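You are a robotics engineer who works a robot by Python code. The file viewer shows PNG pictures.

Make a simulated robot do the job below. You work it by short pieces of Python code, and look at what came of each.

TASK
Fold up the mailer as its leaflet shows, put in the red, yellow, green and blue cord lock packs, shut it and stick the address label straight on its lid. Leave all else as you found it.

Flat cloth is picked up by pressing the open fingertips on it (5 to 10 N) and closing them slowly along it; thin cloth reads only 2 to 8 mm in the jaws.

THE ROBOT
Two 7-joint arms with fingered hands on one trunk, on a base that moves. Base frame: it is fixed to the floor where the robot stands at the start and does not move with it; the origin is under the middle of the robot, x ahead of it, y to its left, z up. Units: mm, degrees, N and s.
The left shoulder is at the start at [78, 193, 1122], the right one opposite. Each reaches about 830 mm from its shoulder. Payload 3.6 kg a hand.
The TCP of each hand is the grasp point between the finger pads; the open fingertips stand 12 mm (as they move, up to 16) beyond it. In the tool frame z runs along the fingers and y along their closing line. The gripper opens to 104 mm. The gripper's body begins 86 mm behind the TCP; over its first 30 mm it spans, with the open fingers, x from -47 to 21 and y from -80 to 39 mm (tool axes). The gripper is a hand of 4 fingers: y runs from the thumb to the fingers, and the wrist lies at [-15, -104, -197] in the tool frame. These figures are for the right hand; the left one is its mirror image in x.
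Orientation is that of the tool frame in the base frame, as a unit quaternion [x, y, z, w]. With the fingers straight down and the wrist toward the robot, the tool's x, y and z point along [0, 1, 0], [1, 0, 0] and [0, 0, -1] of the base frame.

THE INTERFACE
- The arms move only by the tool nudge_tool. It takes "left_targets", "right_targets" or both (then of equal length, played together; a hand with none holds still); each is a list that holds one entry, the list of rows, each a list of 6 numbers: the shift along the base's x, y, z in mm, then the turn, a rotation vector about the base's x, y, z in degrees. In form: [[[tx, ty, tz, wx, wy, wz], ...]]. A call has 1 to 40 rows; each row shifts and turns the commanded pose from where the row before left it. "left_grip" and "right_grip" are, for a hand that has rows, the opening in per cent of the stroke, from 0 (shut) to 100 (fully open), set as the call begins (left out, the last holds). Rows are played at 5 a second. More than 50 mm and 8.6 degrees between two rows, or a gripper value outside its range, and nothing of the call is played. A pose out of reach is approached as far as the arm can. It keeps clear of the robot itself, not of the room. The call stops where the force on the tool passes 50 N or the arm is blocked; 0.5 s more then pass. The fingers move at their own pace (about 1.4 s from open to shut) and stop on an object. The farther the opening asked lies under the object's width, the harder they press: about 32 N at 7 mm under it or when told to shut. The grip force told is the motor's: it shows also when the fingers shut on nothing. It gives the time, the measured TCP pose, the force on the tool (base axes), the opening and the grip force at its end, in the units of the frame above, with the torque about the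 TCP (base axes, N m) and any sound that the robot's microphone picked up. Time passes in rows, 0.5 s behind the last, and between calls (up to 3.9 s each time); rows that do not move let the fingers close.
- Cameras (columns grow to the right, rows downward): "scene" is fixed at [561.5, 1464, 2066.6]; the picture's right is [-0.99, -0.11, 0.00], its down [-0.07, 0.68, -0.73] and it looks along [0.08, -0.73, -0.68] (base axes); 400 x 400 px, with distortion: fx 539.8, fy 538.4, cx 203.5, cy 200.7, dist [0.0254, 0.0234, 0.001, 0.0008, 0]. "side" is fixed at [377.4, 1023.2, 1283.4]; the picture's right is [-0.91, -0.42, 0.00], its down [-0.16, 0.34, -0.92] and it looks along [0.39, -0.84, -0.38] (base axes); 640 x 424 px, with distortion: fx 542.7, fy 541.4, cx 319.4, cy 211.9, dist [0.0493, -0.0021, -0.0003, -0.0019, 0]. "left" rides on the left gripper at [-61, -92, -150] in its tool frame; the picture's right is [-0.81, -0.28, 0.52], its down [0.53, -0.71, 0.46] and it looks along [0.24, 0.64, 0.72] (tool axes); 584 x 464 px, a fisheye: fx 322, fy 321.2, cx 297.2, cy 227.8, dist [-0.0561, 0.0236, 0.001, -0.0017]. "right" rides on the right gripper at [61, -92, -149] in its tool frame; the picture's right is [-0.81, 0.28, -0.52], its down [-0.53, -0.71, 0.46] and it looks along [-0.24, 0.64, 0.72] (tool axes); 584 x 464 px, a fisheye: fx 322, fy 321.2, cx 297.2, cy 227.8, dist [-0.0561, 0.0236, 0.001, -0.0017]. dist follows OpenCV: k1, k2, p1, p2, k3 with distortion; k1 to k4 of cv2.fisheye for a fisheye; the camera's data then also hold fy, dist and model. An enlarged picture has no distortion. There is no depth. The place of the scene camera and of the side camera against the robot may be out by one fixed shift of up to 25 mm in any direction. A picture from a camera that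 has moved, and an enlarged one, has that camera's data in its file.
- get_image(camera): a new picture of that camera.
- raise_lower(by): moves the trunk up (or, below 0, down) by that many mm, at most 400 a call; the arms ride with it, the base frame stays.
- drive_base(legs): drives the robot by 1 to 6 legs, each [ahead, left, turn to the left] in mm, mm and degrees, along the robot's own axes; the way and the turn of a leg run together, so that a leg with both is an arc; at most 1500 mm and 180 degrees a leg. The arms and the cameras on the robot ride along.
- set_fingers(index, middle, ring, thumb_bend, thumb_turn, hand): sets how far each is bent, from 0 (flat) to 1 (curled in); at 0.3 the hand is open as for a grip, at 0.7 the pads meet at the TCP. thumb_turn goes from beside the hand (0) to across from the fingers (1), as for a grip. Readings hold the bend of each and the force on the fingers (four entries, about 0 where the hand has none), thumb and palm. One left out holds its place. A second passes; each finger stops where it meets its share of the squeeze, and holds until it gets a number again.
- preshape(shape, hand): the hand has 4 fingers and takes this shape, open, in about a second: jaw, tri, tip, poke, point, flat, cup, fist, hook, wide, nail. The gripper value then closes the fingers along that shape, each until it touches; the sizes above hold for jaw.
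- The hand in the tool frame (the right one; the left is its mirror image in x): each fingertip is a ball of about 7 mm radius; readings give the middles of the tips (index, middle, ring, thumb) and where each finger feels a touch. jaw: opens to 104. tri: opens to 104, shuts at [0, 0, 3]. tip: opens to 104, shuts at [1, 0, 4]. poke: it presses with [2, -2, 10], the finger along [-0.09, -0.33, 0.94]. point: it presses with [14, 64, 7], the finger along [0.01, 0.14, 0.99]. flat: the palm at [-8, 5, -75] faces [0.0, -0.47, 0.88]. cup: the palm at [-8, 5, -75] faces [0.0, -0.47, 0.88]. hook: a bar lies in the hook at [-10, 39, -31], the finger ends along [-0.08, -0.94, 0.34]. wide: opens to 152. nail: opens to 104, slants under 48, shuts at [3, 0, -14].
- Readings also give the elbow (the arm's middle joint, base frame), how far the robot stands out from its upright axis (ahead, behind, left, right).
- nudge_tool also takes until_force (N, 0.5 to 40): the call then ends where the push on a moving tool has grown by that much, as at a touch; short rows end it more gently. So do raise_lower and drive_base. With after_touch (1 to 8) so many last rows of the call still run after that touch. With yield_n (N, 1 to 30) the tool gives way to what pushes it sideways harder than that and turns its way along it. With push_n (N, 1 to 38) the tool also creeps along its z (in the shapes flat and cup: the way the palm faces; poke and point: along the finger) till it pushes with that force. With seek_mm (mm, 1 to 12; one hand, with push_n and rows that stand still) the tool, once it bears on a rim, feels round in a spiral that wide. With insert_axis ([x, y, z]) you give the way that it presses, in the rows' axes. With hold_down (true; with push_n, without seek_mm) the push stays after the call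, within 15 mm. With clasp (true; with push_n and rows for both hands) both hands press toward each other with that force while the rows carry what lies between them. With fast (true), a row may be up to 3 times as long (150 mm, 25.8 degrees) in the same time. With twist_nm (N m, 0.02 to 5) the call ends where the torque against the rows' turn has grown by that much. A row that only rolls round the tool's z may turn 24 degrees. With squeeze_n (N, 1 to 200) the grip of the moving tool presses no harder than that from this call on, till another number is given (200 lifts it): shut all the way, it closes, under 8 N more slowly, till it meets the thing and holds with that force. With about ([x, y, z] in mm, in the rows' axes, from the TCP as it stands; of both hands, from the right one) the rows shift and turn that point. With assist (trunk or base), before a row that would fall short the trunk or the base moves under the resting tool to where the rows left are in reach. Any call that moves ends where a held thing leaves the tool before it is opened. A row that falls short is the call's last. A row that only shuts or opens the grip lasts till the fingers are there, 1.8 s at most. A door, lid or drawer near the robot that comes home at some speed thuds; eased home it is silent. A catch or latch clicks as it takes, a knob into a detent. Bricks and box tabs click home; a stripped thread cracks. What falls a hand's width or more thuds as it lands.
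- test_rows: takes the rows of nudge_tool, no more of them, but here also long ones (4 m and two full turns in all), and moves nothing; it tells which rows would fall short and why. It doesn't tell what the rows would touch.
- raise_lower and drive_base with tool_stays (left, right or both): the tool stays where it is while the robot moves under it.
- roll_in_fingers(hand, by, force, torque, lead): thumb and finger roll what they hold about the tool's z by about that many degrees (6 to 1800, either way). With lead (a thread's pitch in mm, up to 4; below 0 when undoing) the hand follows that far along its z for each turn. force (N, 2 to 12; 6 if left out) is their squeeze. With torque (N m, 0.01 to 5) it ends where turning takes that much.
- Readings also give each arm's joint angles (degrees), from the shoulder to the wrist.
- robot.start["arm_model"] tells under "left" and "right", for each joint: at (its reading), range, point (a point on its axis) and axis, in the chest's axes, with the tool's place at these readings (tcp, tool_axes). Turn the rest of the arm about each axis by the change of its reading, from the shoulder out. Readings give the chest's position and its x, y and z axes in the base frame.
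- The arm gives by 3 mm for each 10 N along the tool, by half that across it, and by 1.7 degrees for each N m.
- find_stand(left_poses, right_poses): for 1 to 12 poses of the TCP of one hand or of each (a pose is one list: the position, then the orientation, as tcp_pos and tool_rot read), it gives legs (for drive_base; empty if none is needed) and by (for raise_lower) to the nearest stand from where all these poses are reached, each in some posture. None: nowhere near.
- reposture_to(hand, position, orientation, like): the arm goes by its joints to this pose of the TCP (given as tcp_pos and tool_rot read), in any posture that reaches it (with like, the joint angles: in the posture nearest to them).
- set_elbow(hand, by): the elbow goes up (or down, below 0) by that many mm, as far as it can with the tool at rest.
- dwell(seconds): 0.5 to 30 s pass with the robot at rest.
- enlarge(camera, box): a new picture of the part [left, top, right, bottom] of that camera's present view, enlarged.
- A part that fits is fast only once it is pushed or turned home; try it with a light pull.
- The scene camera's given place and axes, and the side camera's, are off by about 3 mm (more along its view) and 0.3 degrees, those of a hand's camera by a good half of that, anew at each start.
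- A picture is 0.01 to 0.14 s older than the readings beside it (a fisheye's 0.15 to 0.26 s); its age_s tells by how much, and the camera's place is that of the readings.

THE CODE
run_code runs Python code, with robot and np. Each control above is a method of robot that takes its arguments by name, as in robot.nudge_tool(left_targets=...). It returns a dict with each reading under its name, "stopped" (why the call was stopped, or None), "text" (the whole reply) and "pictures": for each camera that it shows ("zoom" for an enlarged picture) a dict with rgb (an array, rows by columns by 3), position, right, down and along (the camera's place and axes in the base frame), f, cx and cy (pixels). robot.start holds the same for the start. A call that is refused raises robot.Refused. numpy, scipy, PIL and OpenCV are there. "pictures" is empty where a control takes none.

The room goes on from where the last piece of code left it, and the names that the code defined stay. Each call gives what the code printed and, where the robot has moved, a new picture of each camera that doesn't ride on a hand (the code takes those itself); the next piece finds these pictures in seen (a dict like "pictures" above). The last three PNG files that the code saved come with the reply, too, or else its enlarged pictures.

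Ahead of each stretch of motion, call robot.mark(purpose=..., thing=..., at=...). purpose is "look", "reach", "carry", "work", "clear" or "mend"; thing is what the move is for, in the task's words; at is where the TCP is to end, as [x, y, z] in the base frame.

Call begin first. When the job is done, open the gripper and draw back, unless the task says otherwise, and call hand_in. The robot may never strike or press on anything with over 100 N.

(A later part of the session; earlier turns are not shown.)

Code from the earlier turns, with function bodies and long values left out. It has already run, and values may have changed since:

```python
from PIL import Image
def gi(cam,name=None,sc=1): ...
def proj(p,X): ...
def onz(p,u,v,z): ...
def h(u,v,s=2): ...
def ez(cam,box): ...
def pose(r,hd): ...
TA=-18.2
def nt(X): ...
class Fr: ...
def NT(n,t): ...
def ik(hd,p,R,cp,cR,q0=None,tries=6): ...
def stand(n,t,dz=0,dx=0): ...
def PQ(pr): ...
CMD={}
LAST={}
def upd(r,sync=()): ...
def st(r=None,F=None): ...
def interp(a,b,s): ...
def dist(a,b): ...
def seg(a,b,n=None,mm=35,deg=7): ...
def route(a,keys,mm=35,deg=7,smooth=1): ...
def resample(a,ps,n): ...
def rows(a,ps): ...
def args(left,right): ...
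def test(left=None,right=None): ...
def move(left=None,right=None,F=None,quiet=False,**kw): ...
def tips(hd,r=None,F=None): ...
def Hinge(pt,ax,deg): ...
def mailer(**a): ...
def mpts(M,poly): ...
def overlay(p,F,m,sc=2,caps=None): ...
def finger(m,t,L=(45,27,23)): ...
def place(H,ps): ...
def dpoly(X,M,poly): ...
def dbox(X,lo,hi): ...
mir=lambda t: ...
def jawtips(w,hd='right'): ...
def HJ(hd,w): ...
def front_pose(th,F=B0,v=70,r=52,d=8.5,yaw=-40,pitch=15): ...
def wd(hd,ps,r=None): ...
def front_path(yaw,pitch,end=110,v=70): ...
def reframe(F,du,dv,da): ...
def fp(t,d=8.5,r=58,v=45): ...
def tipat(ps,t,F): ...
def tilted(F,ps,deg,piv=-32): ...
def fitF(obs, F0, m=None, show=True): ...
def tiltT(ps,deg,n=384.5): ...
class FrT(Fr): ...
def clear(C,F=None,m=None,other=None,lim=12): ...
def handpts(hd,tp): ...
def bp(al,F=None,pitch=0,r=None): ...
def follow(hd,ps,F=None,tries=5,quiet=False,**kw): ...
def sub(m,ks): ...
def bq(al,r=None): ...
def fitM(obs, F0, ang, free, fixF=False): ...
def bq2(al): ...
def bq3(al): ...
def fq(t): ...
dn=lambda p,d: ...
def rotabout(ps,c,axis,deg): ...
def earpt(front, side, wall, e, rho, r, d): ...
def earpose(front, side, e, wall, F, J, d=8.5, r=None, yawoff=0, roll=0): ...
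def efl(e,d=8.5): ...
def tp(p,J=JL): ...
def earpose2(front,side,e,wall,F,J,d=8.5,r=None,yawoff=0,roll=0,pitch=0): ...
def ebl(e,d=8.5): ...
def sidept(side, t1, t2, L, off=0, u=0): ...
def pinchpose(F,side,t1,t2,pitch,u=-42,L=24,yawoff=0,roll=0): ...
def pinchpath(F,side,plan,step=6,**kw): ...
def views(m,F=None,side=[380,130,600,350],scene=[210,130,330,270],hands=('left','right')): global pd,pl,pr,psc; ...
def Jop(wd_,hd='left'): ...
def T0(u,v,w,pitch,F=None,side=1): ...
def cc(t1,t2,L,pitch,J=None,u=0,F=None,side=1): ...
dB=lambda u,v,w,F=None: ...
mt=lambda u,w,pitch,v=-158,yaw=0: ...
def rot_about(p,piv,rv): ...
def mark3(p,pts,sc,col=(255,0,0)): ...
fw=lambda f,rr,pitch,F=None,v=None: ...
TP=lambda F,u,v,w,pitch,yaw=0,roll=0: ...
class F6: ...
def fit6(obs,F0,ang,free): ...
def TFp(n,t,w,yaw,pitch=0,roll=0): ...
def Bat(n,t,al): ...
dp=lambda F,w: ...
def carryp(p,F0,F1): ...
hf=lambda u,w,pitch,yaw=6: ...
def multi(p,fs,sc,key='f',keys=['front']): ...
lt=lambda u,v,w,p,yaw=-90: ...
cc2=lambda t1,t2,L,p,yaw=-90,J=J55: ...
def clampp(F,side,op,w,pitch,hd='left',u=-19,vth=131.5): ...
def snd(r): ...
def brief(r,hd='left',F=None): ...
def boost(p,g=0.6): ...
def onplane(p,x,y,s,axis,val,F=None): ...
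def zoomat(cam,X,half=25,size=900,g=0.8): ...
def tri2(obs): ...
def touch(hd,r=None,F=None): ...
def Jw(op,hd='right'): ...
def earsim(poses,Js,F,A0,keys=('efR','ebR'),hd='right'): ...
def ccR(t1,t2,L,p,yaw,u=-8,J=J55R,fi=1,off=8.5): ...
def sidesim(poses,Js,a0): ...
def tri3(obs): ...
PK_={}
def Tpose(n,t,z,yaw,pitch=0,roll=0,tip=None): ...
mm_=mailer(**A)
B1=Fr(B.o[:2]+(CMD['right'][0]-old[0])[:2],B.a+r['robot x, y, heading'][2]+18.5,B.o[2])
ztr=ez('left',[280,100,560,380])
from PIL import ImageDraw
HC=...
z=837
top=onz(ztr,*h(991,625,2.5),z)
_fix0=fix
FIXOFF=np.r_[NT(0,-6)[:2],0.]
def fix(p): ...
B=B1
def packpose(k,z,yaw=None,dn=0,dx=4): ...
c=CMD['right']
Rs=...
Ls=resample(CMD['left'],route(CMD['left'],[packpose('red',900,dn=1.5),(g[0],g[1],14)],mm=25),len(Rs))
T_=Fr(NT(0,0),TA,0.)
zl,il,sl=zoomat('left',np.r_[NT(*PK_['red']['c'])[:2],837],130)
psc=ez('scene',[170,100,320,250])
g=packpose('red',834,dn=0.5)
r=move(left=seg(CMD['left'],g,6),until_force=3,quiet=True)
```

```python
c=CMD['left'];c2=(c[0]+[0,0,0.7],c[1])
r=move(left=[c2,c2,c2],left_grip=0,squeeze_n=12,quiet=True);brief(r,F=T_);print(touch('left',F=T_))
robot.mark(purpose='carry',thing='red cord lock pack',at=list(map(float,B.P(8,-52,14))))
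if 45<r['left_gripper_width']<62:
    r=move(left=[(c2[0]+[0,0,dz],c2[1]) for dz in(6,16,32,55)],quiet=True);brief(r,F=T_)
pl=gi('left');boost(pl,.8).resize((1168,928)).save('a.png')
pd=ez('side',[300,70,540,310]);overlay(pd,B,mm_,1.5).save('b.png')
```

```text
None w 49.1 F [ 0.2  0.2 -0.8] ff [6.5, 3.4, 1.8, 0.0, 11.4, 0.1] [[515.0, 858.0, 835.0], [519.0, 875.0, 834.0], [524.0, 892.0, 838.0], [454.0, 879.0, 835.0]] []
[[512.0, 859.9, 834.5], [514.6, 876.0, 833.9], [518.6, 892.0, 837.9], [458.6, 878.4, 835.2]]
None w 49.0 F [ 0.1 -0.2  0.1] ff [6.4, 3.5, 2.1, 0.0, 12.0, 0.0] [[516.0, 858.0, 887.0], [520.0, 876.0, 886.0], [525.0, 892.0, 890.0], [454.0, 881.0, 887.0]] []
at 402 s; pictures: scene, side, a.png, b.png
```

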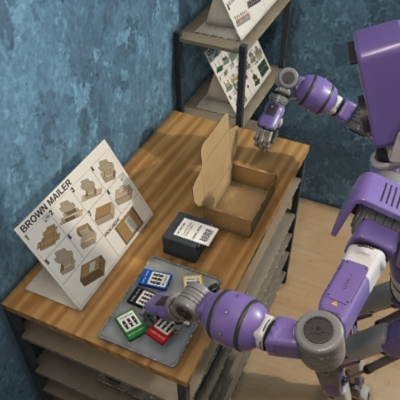

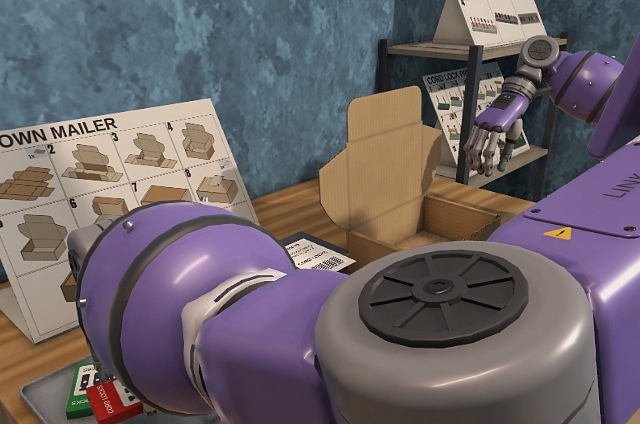

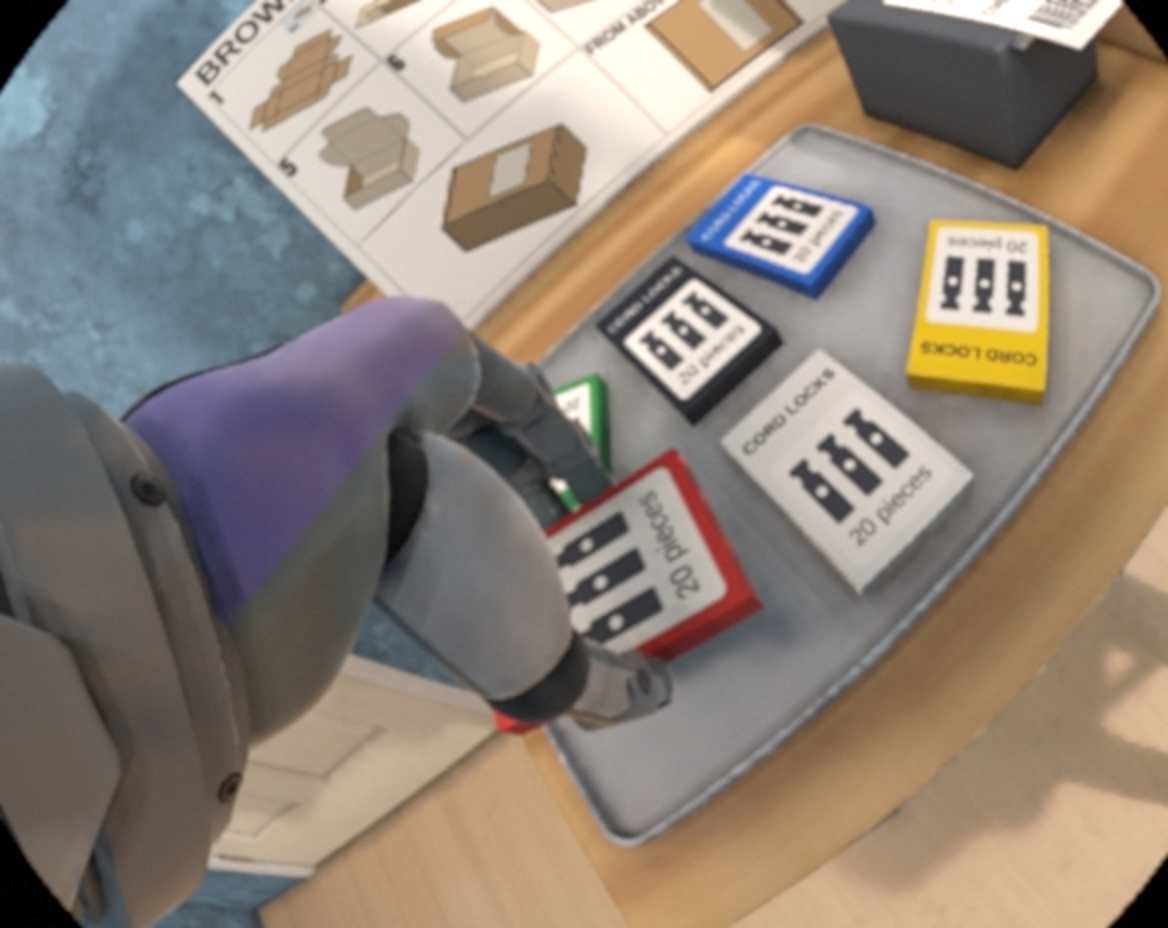

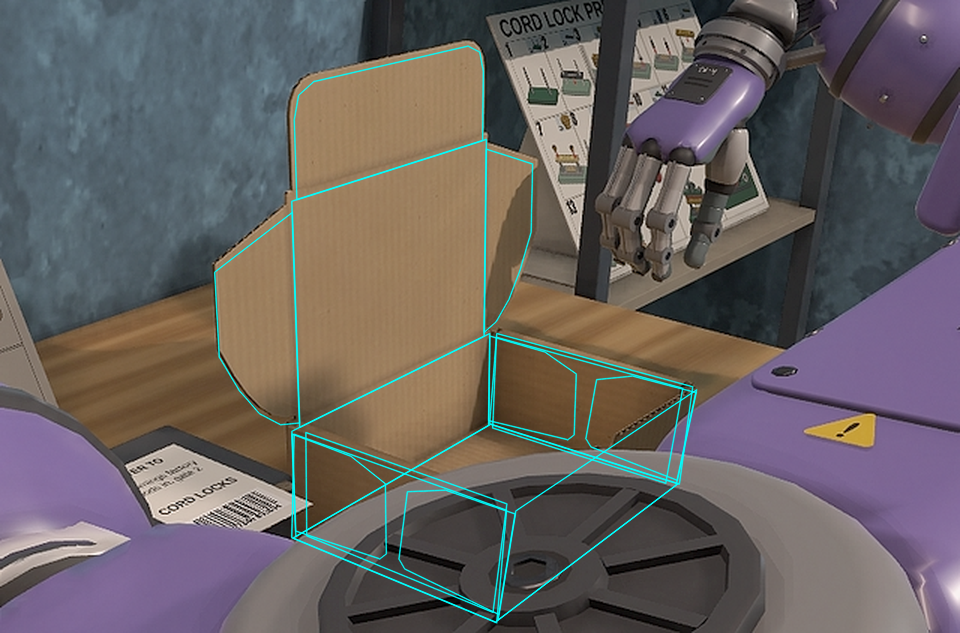

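```python
def packH(op=52,hd='left'):
    H=handpts(hd,Jop(op,hd));ex=np.array([[x,y,z] for x in(-38,-10,20,46) for y in(-27,0,27) for z in(7,)],float)
    return np.vstack([H[0],ex]),np.r_[H[1],[6]*len(ex)],H[2]+['pack']*len(ex)
HRp=place(handpts('right',LAST['r']['right_fingertips']),pose(LAST['r'],'right'))
def carry(v,w,start=None,u=2,first=[]):
    dst=B.pose([u,v-4,w],0,0,0);c=start or CMD['left']
    keys=first+[Tpose(462,640,950,-4),Tpose(470,470,952,0),B.pose([u-6,v-4+12,108],0,0,0),(B.pose([u,v-4,45],0,0,0)+(32,)),dst+(11,)]
    ps=route(c,keys,mm=44,deg=7.5)
    bad=[(i,x) for i,p in enumerate(ps) for x in [clear(place(packH(),p),B,{k:m for k,m in mm_.items() if k!='base'},HRp,lim=9)] if x]
    return ps,bad
ps,bad=carry(-50,12.5);print(len(ps),bad)
rr=robot.test_rows(**args(ps,None)[0])['text'][:200];print(rr)
```

```text
21 [(20, ['table:pack 2'])]
every row is in reach
left fingertips at the last pose, as now bent (base frame): [[580.0, 81.0, 831.0], [585.0, 97.0, 831.0], [590.0, 114.0, 835.0], [519.0, 106.0, 833.0]]
at 402 s; pictures: scene, side
```

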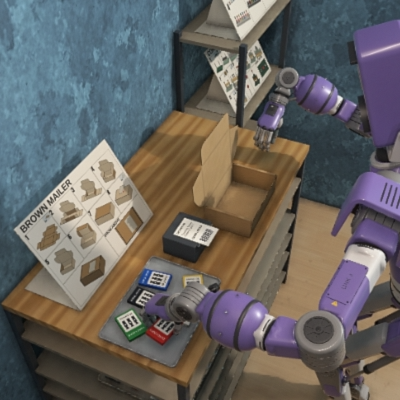

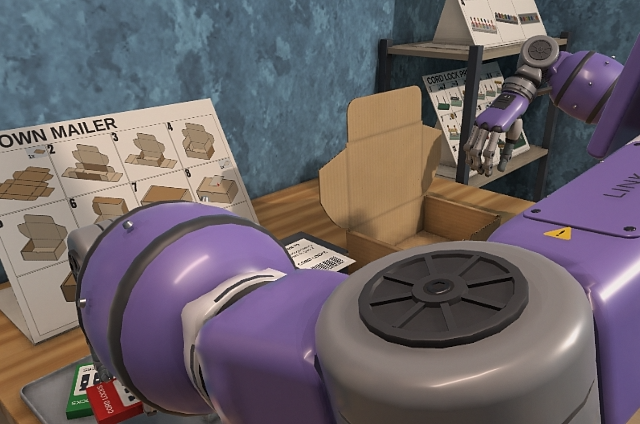

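```python
r=move(left=ps,F=B,quiet=True);brief(r)
pl=gi('left');overlay(pl,B,mm_,2).save('a.png')
```

```text
None w 48.9 F [-0.4 -0.   0.4] ff [6.4, 3.9, 1.8, 0.0, 12.1, 0.1] [[32.0, -62.0, 9.0], [33.0, -45.0, 8.0], [33.0, -28.0, 13.0], [-33.0, -53.0, 10.0]] []
at 407 s; pictures: scene, side, a.png
```

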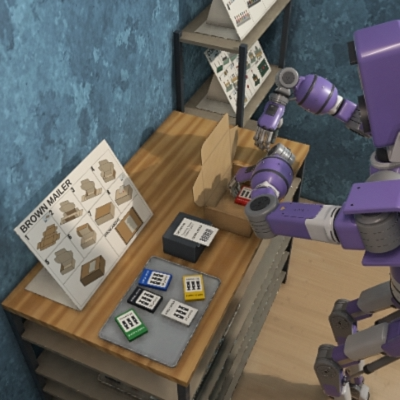

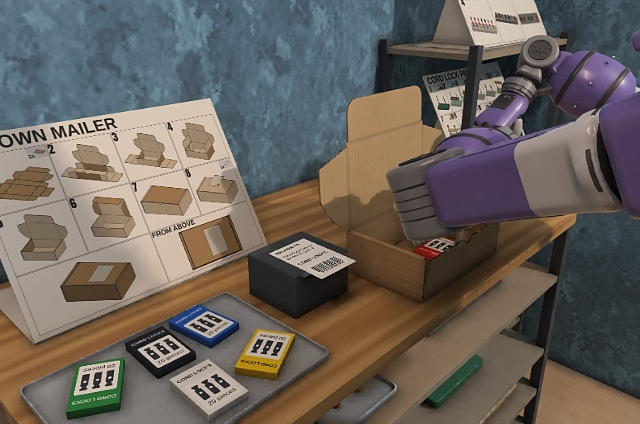

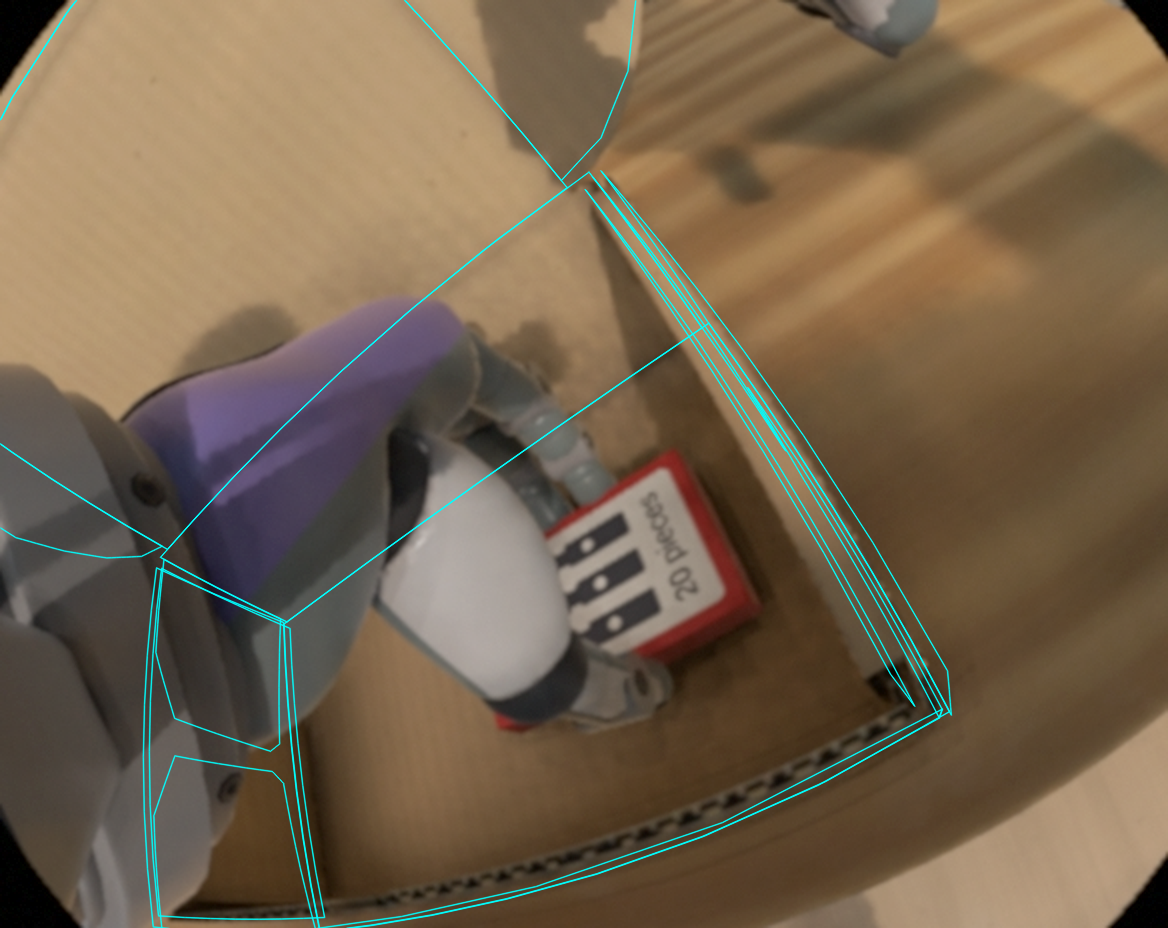

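```python
def fetch(k,yaw=None,dn=0,op=68,zstop=852,via=[]):
    c=CMD['left'];g=packpose(k,zstop,yaw,dn);top=packpose(k,895,yaw,dn)
    y_=PK_[k]['ang']-90 if yaw is None else yaw
    u,v,w=B.inv(c[0])
    keys=[(c[0]+dB(0,0,30),c[1],22),B.pose([u-6,v+12,108],0,0,0),Tpose(470,470,952,y_*.25),Tpose(470+(PK_[k]['c'][0]-490)*.6,620,948,y_*.65)]+via+[top,g+(20,)]
    ps=[c,c]+route(c,keys,mm=44,deg=7.5)
    bad=[(i,x) for i,p in enumerate(ps) for x in [clear(place(handpts('left',Jop(op,'left')),p),B,{k:m for k,m in mm_.items() if k!='base'},HRp,lim=7)] if x]
    return ps,bad
def packovl(p,s=2,name='a.png'):
    im=boost(p,.8).resize((int(p['rgb'].shape[1]*s),int(p['rgb'].shape[0]*s)),Image.LANCZOS);d=ImageDraw.Draw(im)
    for k,v in PK_.items():
        X=np.array([np.r_[NT(*c)[:2],v['z']] for c in v['C']]);P=(proj(p,X)+0.5)*s
        for q in P:d.ellipse([q[0]-3,q[1]-3,q[0]+3,q[1]+3],outline=(255,0,255))
    im.save(name)
ps,bad=fetch('yellow',30.1);print(len(ps),bad)
rr=robot.test_rows(**args(ps,None)[0])['text'][:200];print(rr)
if 'every row' in rr and all(all(x.startswith('table') for x in b[1]) for b in bad):
    robot.mark(purpose='reach',thing='yellow cord lock pack',at=list(map(float,packpose('yellow',837,30.1)[0])))
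    r=follow('left',ps,quiet=True,left_grip=68/1.04);brief(r,F=T_)
    psc=ez('scene',[170,100,320,250]);overlay(psc,B,mm_,2).save('b.png');pl=gi('left');packovl(pl)
```

```text
21 [(0, ['table:thumbD 4']), (1, ['table:thumbD 4'])]
every row is in reach
left fingertips at the last pose, as now bent (base frame): [[715.0, 501.0, 847.0], [712.0, 517.0, 847.0], [709.0, 533.0, 851.0], [650.0, 494.0, 848.0]]
None w 69.0 F [-0.1 -0.3  0.3] ff [0.1, 0.0, 0.0, 0.0, 0.0, 0.0] [[531.0, 701.0, 845.0], [522.0, 716.0, 846.0], [515.0, 730.0, 849.0], [456.0, 665.0, 847.0]] []
at 412 s; pictures: scene, side, b.png, a.png
```

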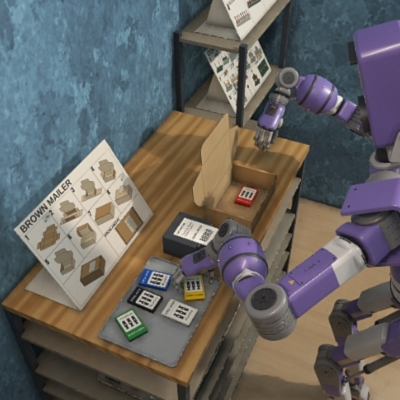

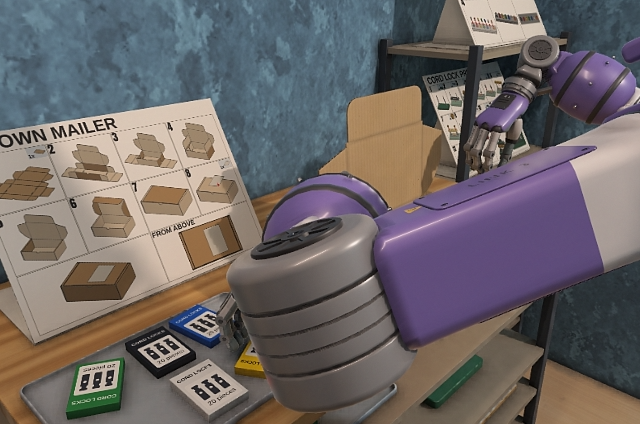

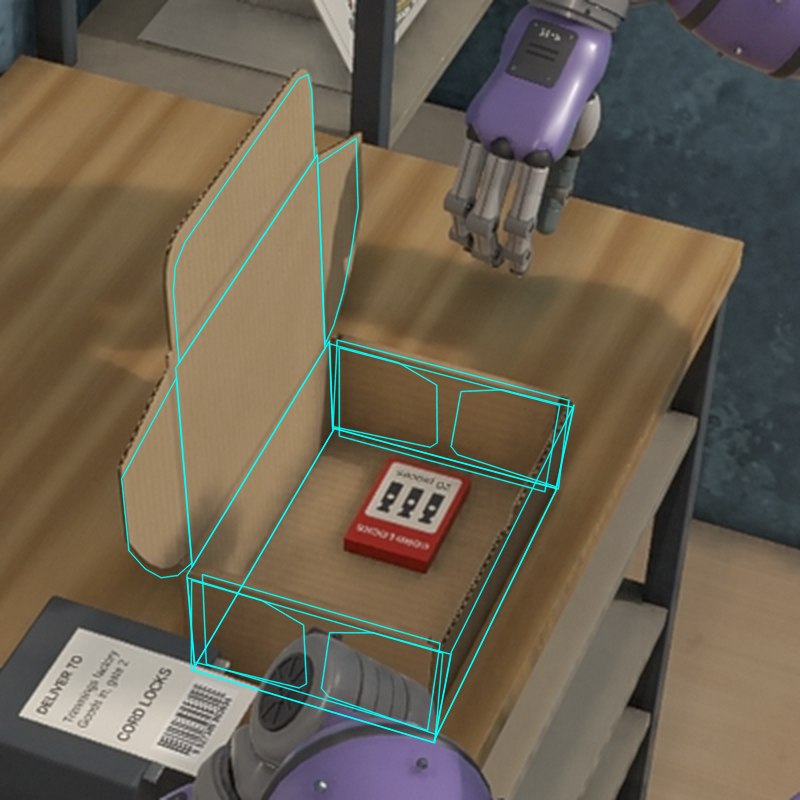

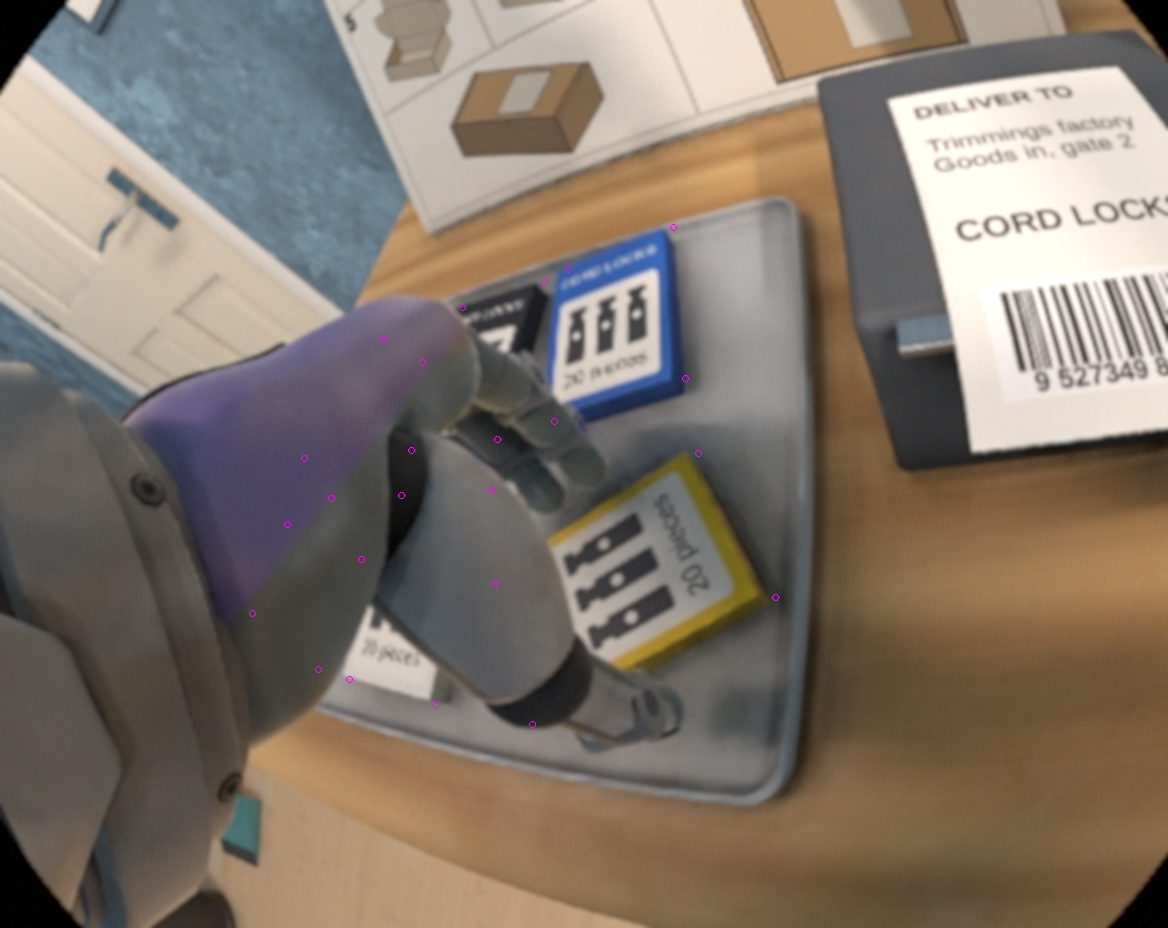

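```python
zb=ez('left',[250,100,410,330]);zlab2=ez('left',[400,10,584,250]);packovl(zb,2,'b.png')
def grab(k,yaw=None,dn=0):
    g=packpose(k,836.6,yaw,dn)
    r=move(left=seg(CMD['left'],g,3),quiet=True);print('down',r['left_contact_force'],r['left_finger forces'],nt(pose(r,'left')[0]).round(1))
    if max(r['left_finger forces'])>6: return r,False
    r=move(left=[g,g,g],left_grip=0,squeeze_n=12,quiet=True);brief(r,F=T_);print(touch('left',F=T_))
    return r,45<r['left_gripper_width']<58
r,ok=grab('yellow',30.1)
if ok:
    c=CMD['left'];robot.mark(purpose='carry',thing='yellow cord lock pack',at=list(map(float,B.P(2,-54,25))))
    def carry(v,w,first,u=2,y0=0,n0=462):
        dst=B.pose([u,v-4,w],0,0,0);c=CMD['left']
        keys=[(c[0]+[0,0,20],c[1],10)]+first+[Tpose(470,470,952,y0*.25),B.pose([u-6,v-4+10,112],0,0,0),(B.pose([u,v-4,w+32],0,0,0)+(32,)),dst+(11,)]
        ps=route(c,keys,mm=44,deg=7.5)
        bad=[(i,x) for i,p in enumerate(ps) for x in [clear(place(packH(),p),B,{k:m for k,m in mm_.items() if k!='base'},HRp,lim=9)] if x and not all(y.startswith('table') for y in x)]
        return ps,bad
    ps,bad=carry(-50,25.5,[Tpose(478,690,915,26),Tpose(465,620,950,17)],y0=30)
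    rr=robot.test_rows(**args(ps,None)[0])['text'][:200];print(len(ps),bad,rr)
    if 'every row' in rr and not bad:
        r=move(left=ps,F=B,quiet=True);brief(r)
pl=gi('left');overlay(pl,B,mm_,2).save('a.png')
```

```text
down [0.1, 0.4, 0.1] [0.0, 0.2, 0.1, 0.0, 0.1, 0.0] [494.1 689.9 835.4]
None w 49.2 F [-0.2  0.6  1. ] ff [6.9, 3.7, 1.5, 0.1, 11.9, 0.0] [[523.0, 700.0, 832.0], [515.0, 714.0, 831.0], [507.0, 730.0, 835.0], [464.0, 673.0, 832.0]] []
[[520.2, 697.7, 831.4], [510.9, 712.6, 831.2], [502.3, 726.2, 835.4], [468.5, 676.0, 831.6]]
20 [] every row is in reach
left fingertips at the last pose, as now bent (base frame): [[580.0, 81.0, 844.0], [585.0, 97.0, 844.0], [590.0, 113.0, 848.0], [519.0, 106.0, 846.0]]
None w 49.0 F [-0.5  0.8 -0.4] ff [6.9, 3.3, 1.5, 0.0, 11.7, 0.0] [[34.0, -61.0, 21.0], [34.0, -45.0, 20.0], [34.0, -29.0, 25.0], [-31.0, -54.0, 23.0]] []
at 420 s; pictures: scene, side, b.png, a.png
```

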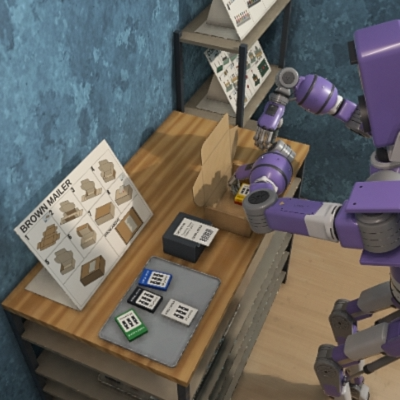

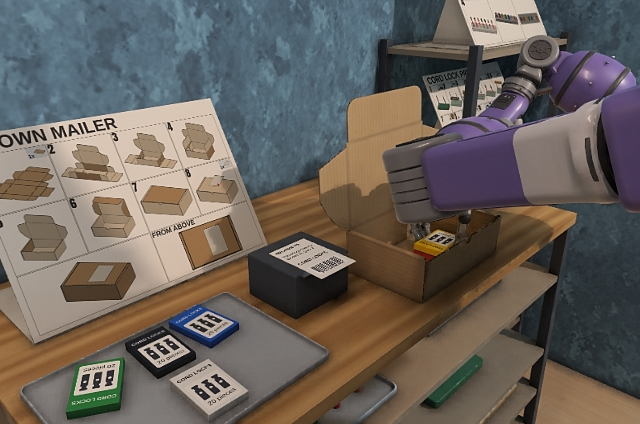

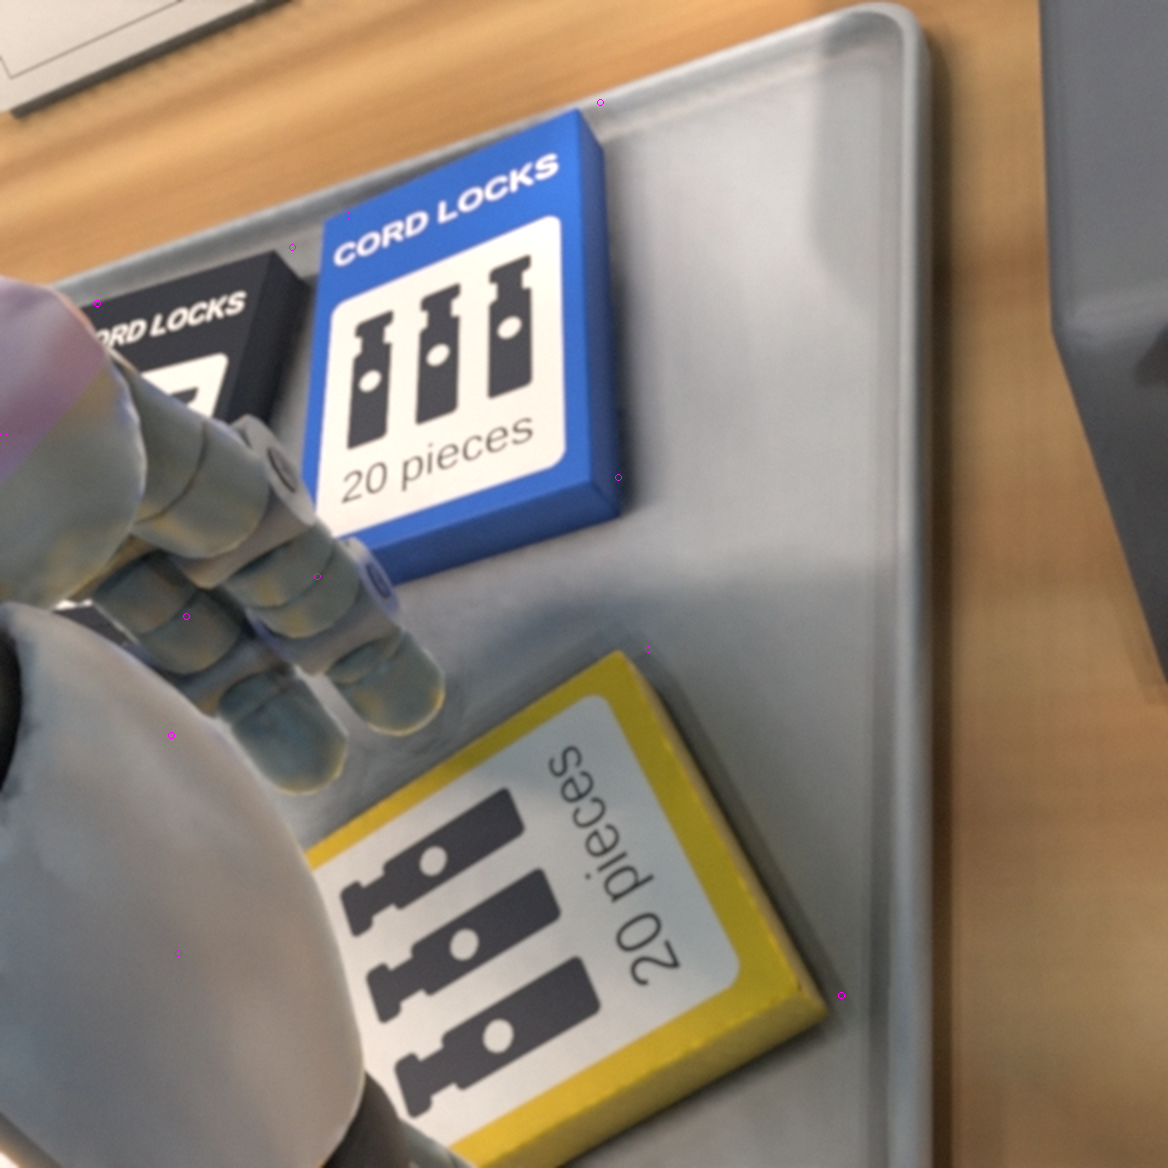

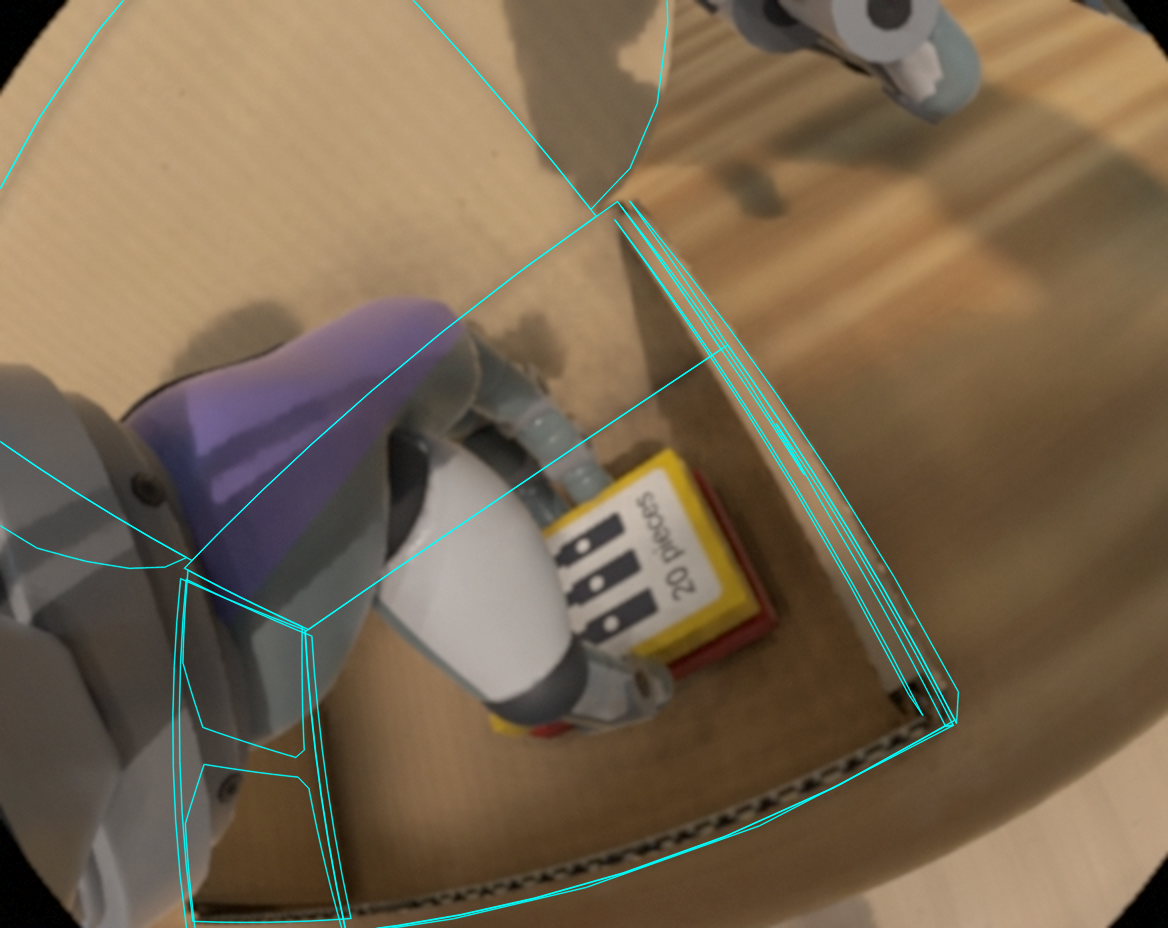

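```python
D=[]
for k,i,a in[('blue',0,(579,108)),('blue',1,(591,478)),('blue',3,(325,221)),('black',0,(275,250)),('yellow',0,(621,650)),('yellow',1,(803,981))]:
    X=nt(onz(zb,*h(*a,2),837))[:2];D.append(X-PK_[k]['C'][i]);print(k,i,X.round(1),D[-1].round(1))
dd=np.mean(D,0);print(dd)
for k in PK_:PK_[k]['c']=PK_[k]['c']+dd;PK_[k]['C']=PK_[k]['C']+dd
FIXOFF=np.r_[NT(0,-3)[:2],0.]
c=CMD['left'];CMD_l=(c[0]+[0,0,-1.2],c[1])
ps,bad=fetch('green',60.4,via=[Tpose(560,790,935,52)]);ps[0]=ps[1]=CMD_l;print(len(ps),bad)
rr=robot.test_rows(**args(ps+[packpose('green',836.6,60.4)],None)[0])['text'][:400];print(rr)
```

```text
blue 0 [652. 694.] [0.4 4.3]
blue 1 [569.  682.2] [0.7 4.5]
blue 3 [644.6 749.1] [0.3 5.6]
black 0 [641.  760.8] [0.7 4.4]
yellow 0 [538.4 674.1] [0.4 4.1]
yellow 1 [491.4 646.2] [1.6 4.5]
[0.7 4.6]
25 []
every row is in reach
left fingertips at the last pose, as now bent (base frame): [[863.0, 662.0, 832.0], [851.0, 675.0, 832.0], [841.0, 687.0, 836.0], [810.0, 624.0, 833.0]]
at 420 s; pictures: scene, side
```

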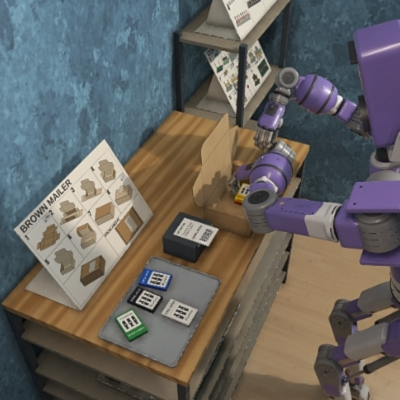

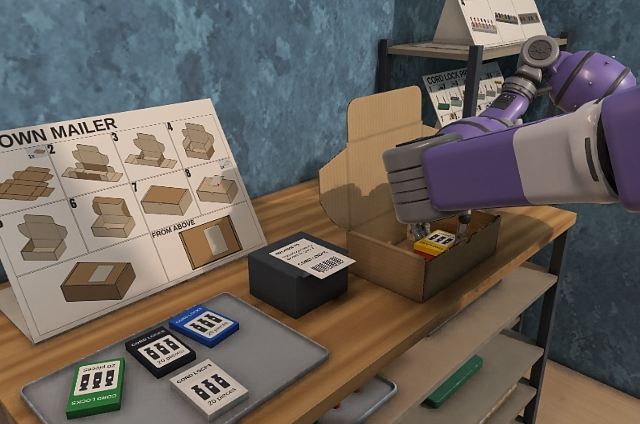

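```python
robot.mark(purpose='reach',thing='green cord lock pack',at=list(map(float,packpose('green',837,60.4)[0])))
r=follow('left',ps,quiet=True,left_grip=68/1.04);brief(r,F=T_);print(nt(np.array(r['left_elbow'])),r['left_joint angles'])
psc=ez('scene',[170,100,320,250]);overlay(psc,B,mm_,2).save('b.png');pl=gi('left');packovl(pl)
```

```text
None w 68.1 F [ 0.3 -0.4  0.6] ff [0.0, 0.0, 0.0, 0.0, 0.0, 0.1] [[617.0, 908.0, 846.0], [602.0, 917.0, 846.0], [589.0, 925.0, 850.0], [570.0, 838.0, 848.0]] []
[ 252.8  853.9 1111.9] [90.2, 54.3, -76.5, 73.4, 40.5, -74.2, 87.9]
at 425 s; pictures: scene, side, b.png, a.png
```

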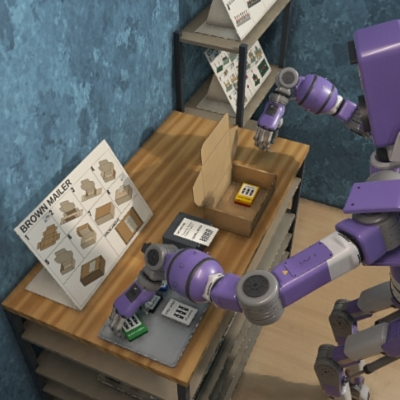

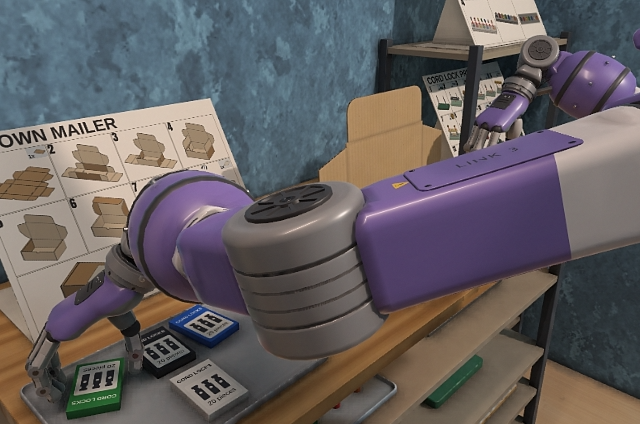

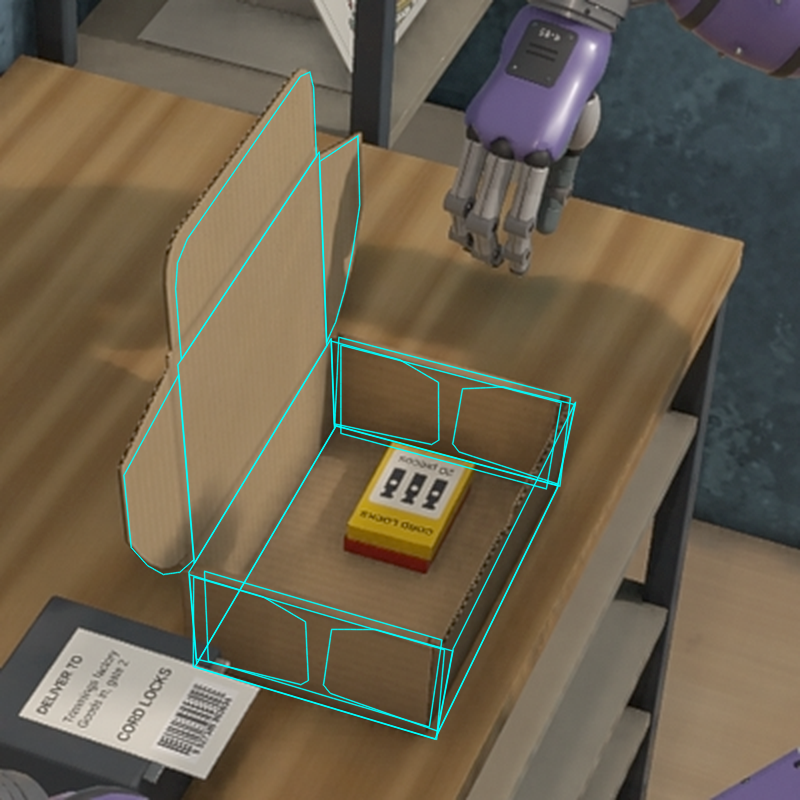

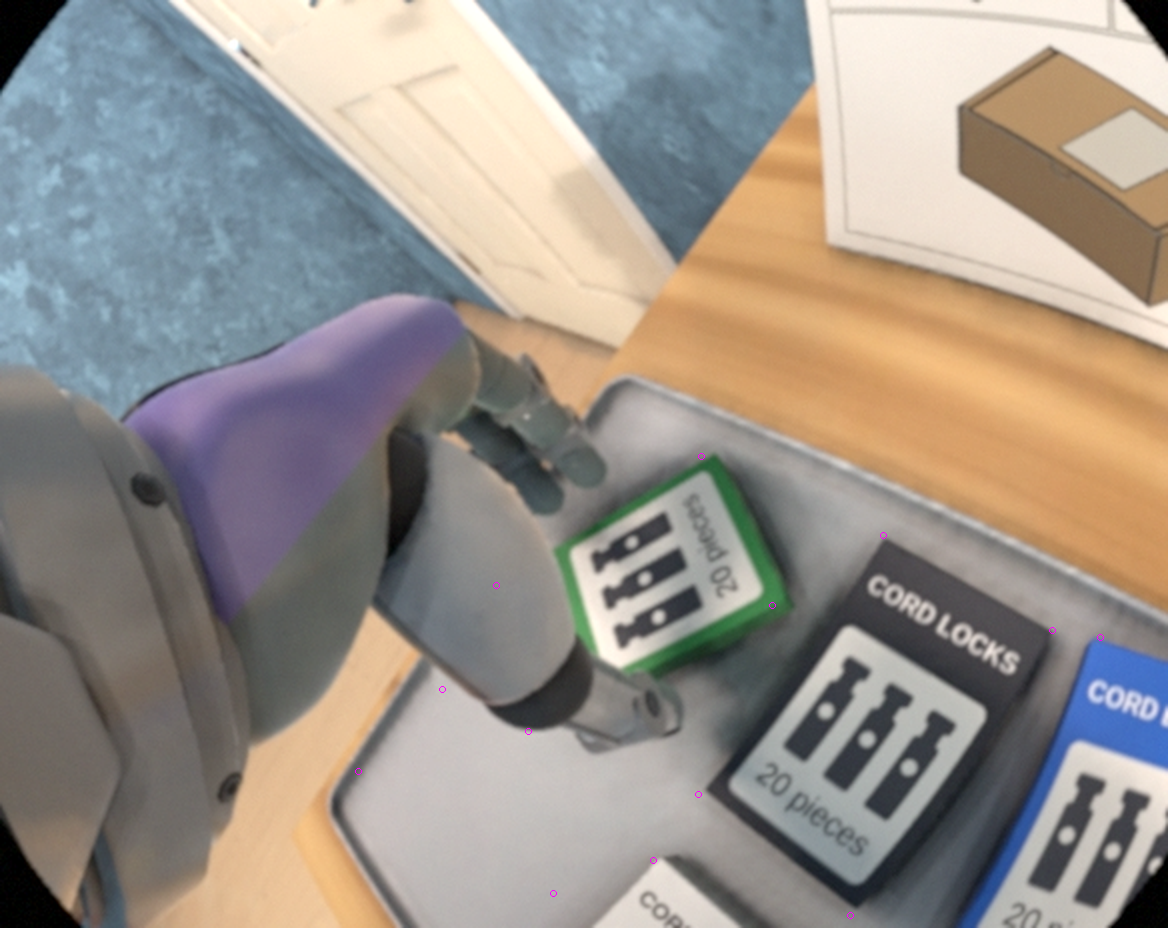

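```python
pl=gi('left')
D=[nt(onz(pl,*h(*a,2),837))[:2]-PK_['green']['C'][i] for i,a in[(3,(714,456)),(0,(783,593))]];print(np.round(D,1))
print('black/blue',[(nt(onz(pl,*h(*a,2),837))[:2]-PK_[k]['C'][i]).round(1) for k,i,a in[('black',3,(886,537)),('black',0,(1051,632)),('black',1,(853,904)),('black',2,(707,787)),('blue',3,(1092,641))]])
if np.abs(D).max()<8:
    PK_['green']['c']=PK_['green']['c']+np.mean(D,0)
    r,ok=grab('green',60.4)
    if ok:
        robot.mark(purpose='carry',thing='green cord lock pack',at=list(map(float,B.P(2,44,12))))
        ps,bad=carry(48,12,[Tpose(570,850,905,55),Tpose(510,730,945,38),Tpose(465,620,952,24)],y0=45)
        rr=robot.test_rows(**args(ps,None)[0])['text'][:200];print(len(ps),bad,rr)
        if 'every row' in rr and not bad:
            r=move(left=ps,F=B,quiet=True);brief(r)
pl=gi('left');overlay(pl,B,mm_,2).save('a.png')
```

```text
[[ 1.8 -4.2]
 [ 4.3 -0.9]]
black/blue [array([-0.2, -1.1]), array([-0.5,  0.1]), array([2.8, 1.4]), array([ 3. , -0.8]), array([-1.7,  1.5])]
down [0.3, 0.1, 0.2] [0.1, 0.2, 0.1, 0.0, 0.1, 0.0] [596.  871.5 836.9]
None w 49.1 F [-0.3 -0.5  0.1] ff [6.5, 3.8, 1.7, 0.1, 11.6, 0.0] [[616.0, 895.0, 833.0], [602.0, 905.0, 834.0], [586.0, 913.0, 837.0], [580.0, 841.0, 835.0]] []
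[[614.7, 892.6, 833.1], [599.0, 899.1, 832.9], [585.6, 908.4, 837.1], [581.6, 845.7, 834.8]]
24 [] every row is in reach
left fingertips at the last pose, as now bent (base frame): [[608.0, 175.0, 831.0], [613.0, 191.0, 831.0], [618.0, 207.0, 835.0], [548.0, 199.0, 832.0]]
None w 48.6 F [-0.2  0.6  0.5] ff [6.2, 3.8, 1.7, 0.0, 11.6, 0.0] [[31.0, 37.0, 9.0], [33.0, 54.0, 9.0], [33.0, 71.0, 12.0], [-33.0, 42.0, 10.0]] []
at 433 s; pictures: scene, side, a.png
```

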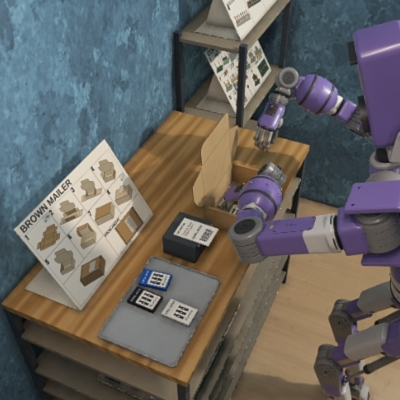

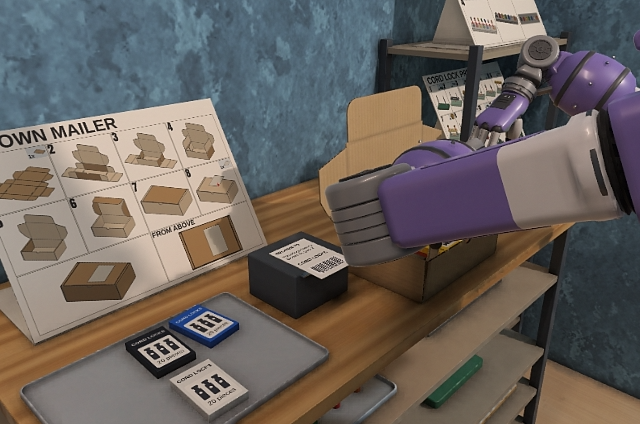

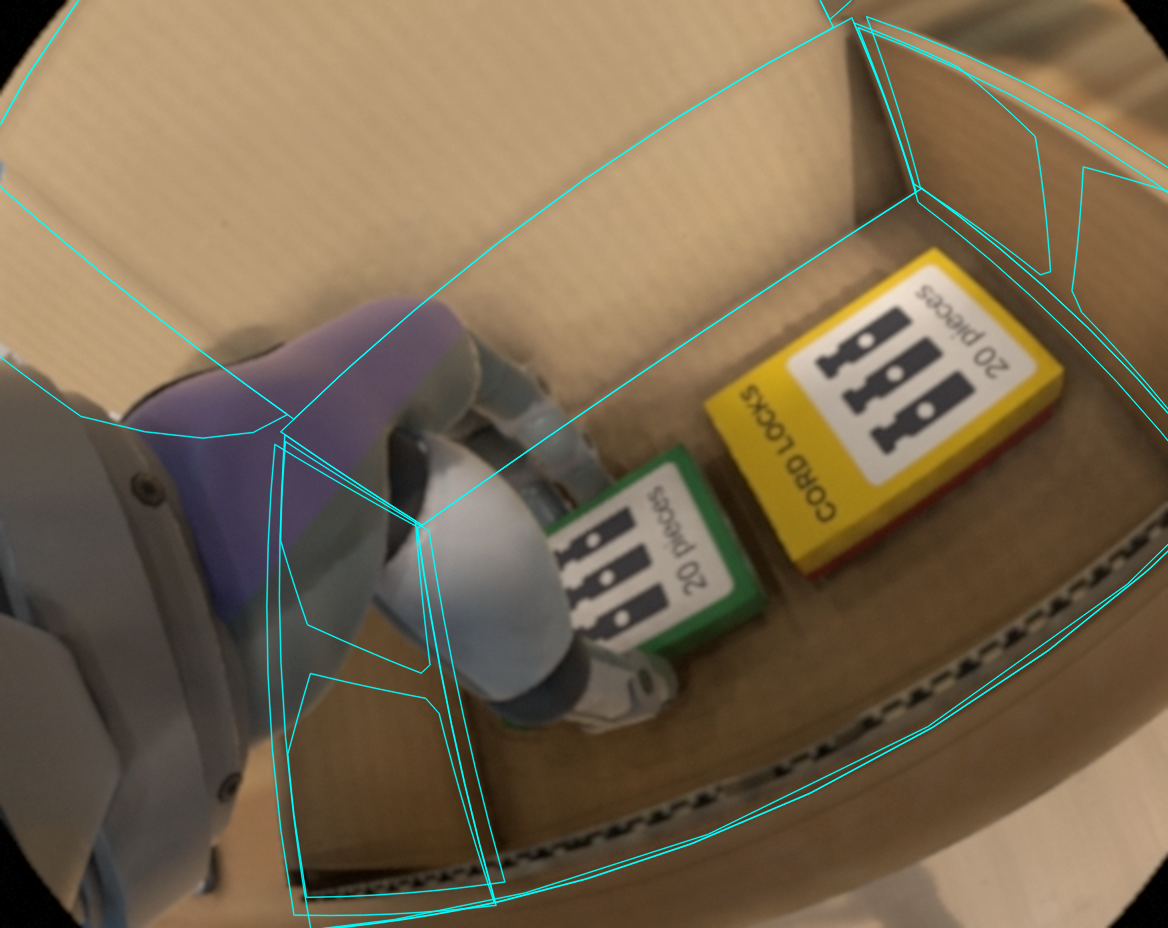

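```python
_pp=packpose
def packpose(k,z,yaw=None,dn=0,dx=None): return _pp(k,z,yaw,dn,(10 if k=='blue' else 4) if dx is None else dx)
ps,bad=fetch('blue',-82,dn=2,op=64,zstop=854,via=[]);print(len(ps),bad,wd('left',ps[-3:]))
rr=robot.test_rows(**args(ps+[packpose('blue',836.6,-82,2)],None)[0])['text'][:400];print(rr)
if 'every row' in rr and all(all(x.startswith('table') for x in b[1]) for b in bad):
    robot.mark(purpose='reach',thing='blue cord lock pack',at=list(map(float,packpose('blue',837,-82,2)[0])))
    r=follow('left',ps,quiet=True,left_grip=64/1.04);brief(r,F=T_);print(nt(np.array(r['left_elbow'])),r['left_joint angles'])
    psc=ez('scene',[170,100,320,250]);overlay(psc,B,mm_,2).save('b.png');pl=gi('left');packovl(pl)
```

```text
21 [(0, ['table:thumbD 4']), (1, ['table:thumbD 4'])] [579, 582, 585]
every row is in reach
left fingertips at the last pose, as now bent (base frame): [[777.0, 460.0, 831.0], [793.0, 457.0, 831.0], [810.0, 454.0, 836.0], [793.0, 523.0, 833.0]]
None w 64.2 F [-0.3 -0.5  0.3] ff [0.0, 0.1, 0.0, 0.0, 0.0, 0.0] [[596.0, 672.0, 849.0], [614.0, 674.0, 848.0], [629.0, 675.0, 853.0], [592.0, 751.0, 849.0]] []
[ 315.9  787.7 1106.3] [94.6, 37.2, -71.2, 38.1, 112.7, -77.7, -90.3]
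at 439 s; pictures: scene, side, b.png, a.png
```

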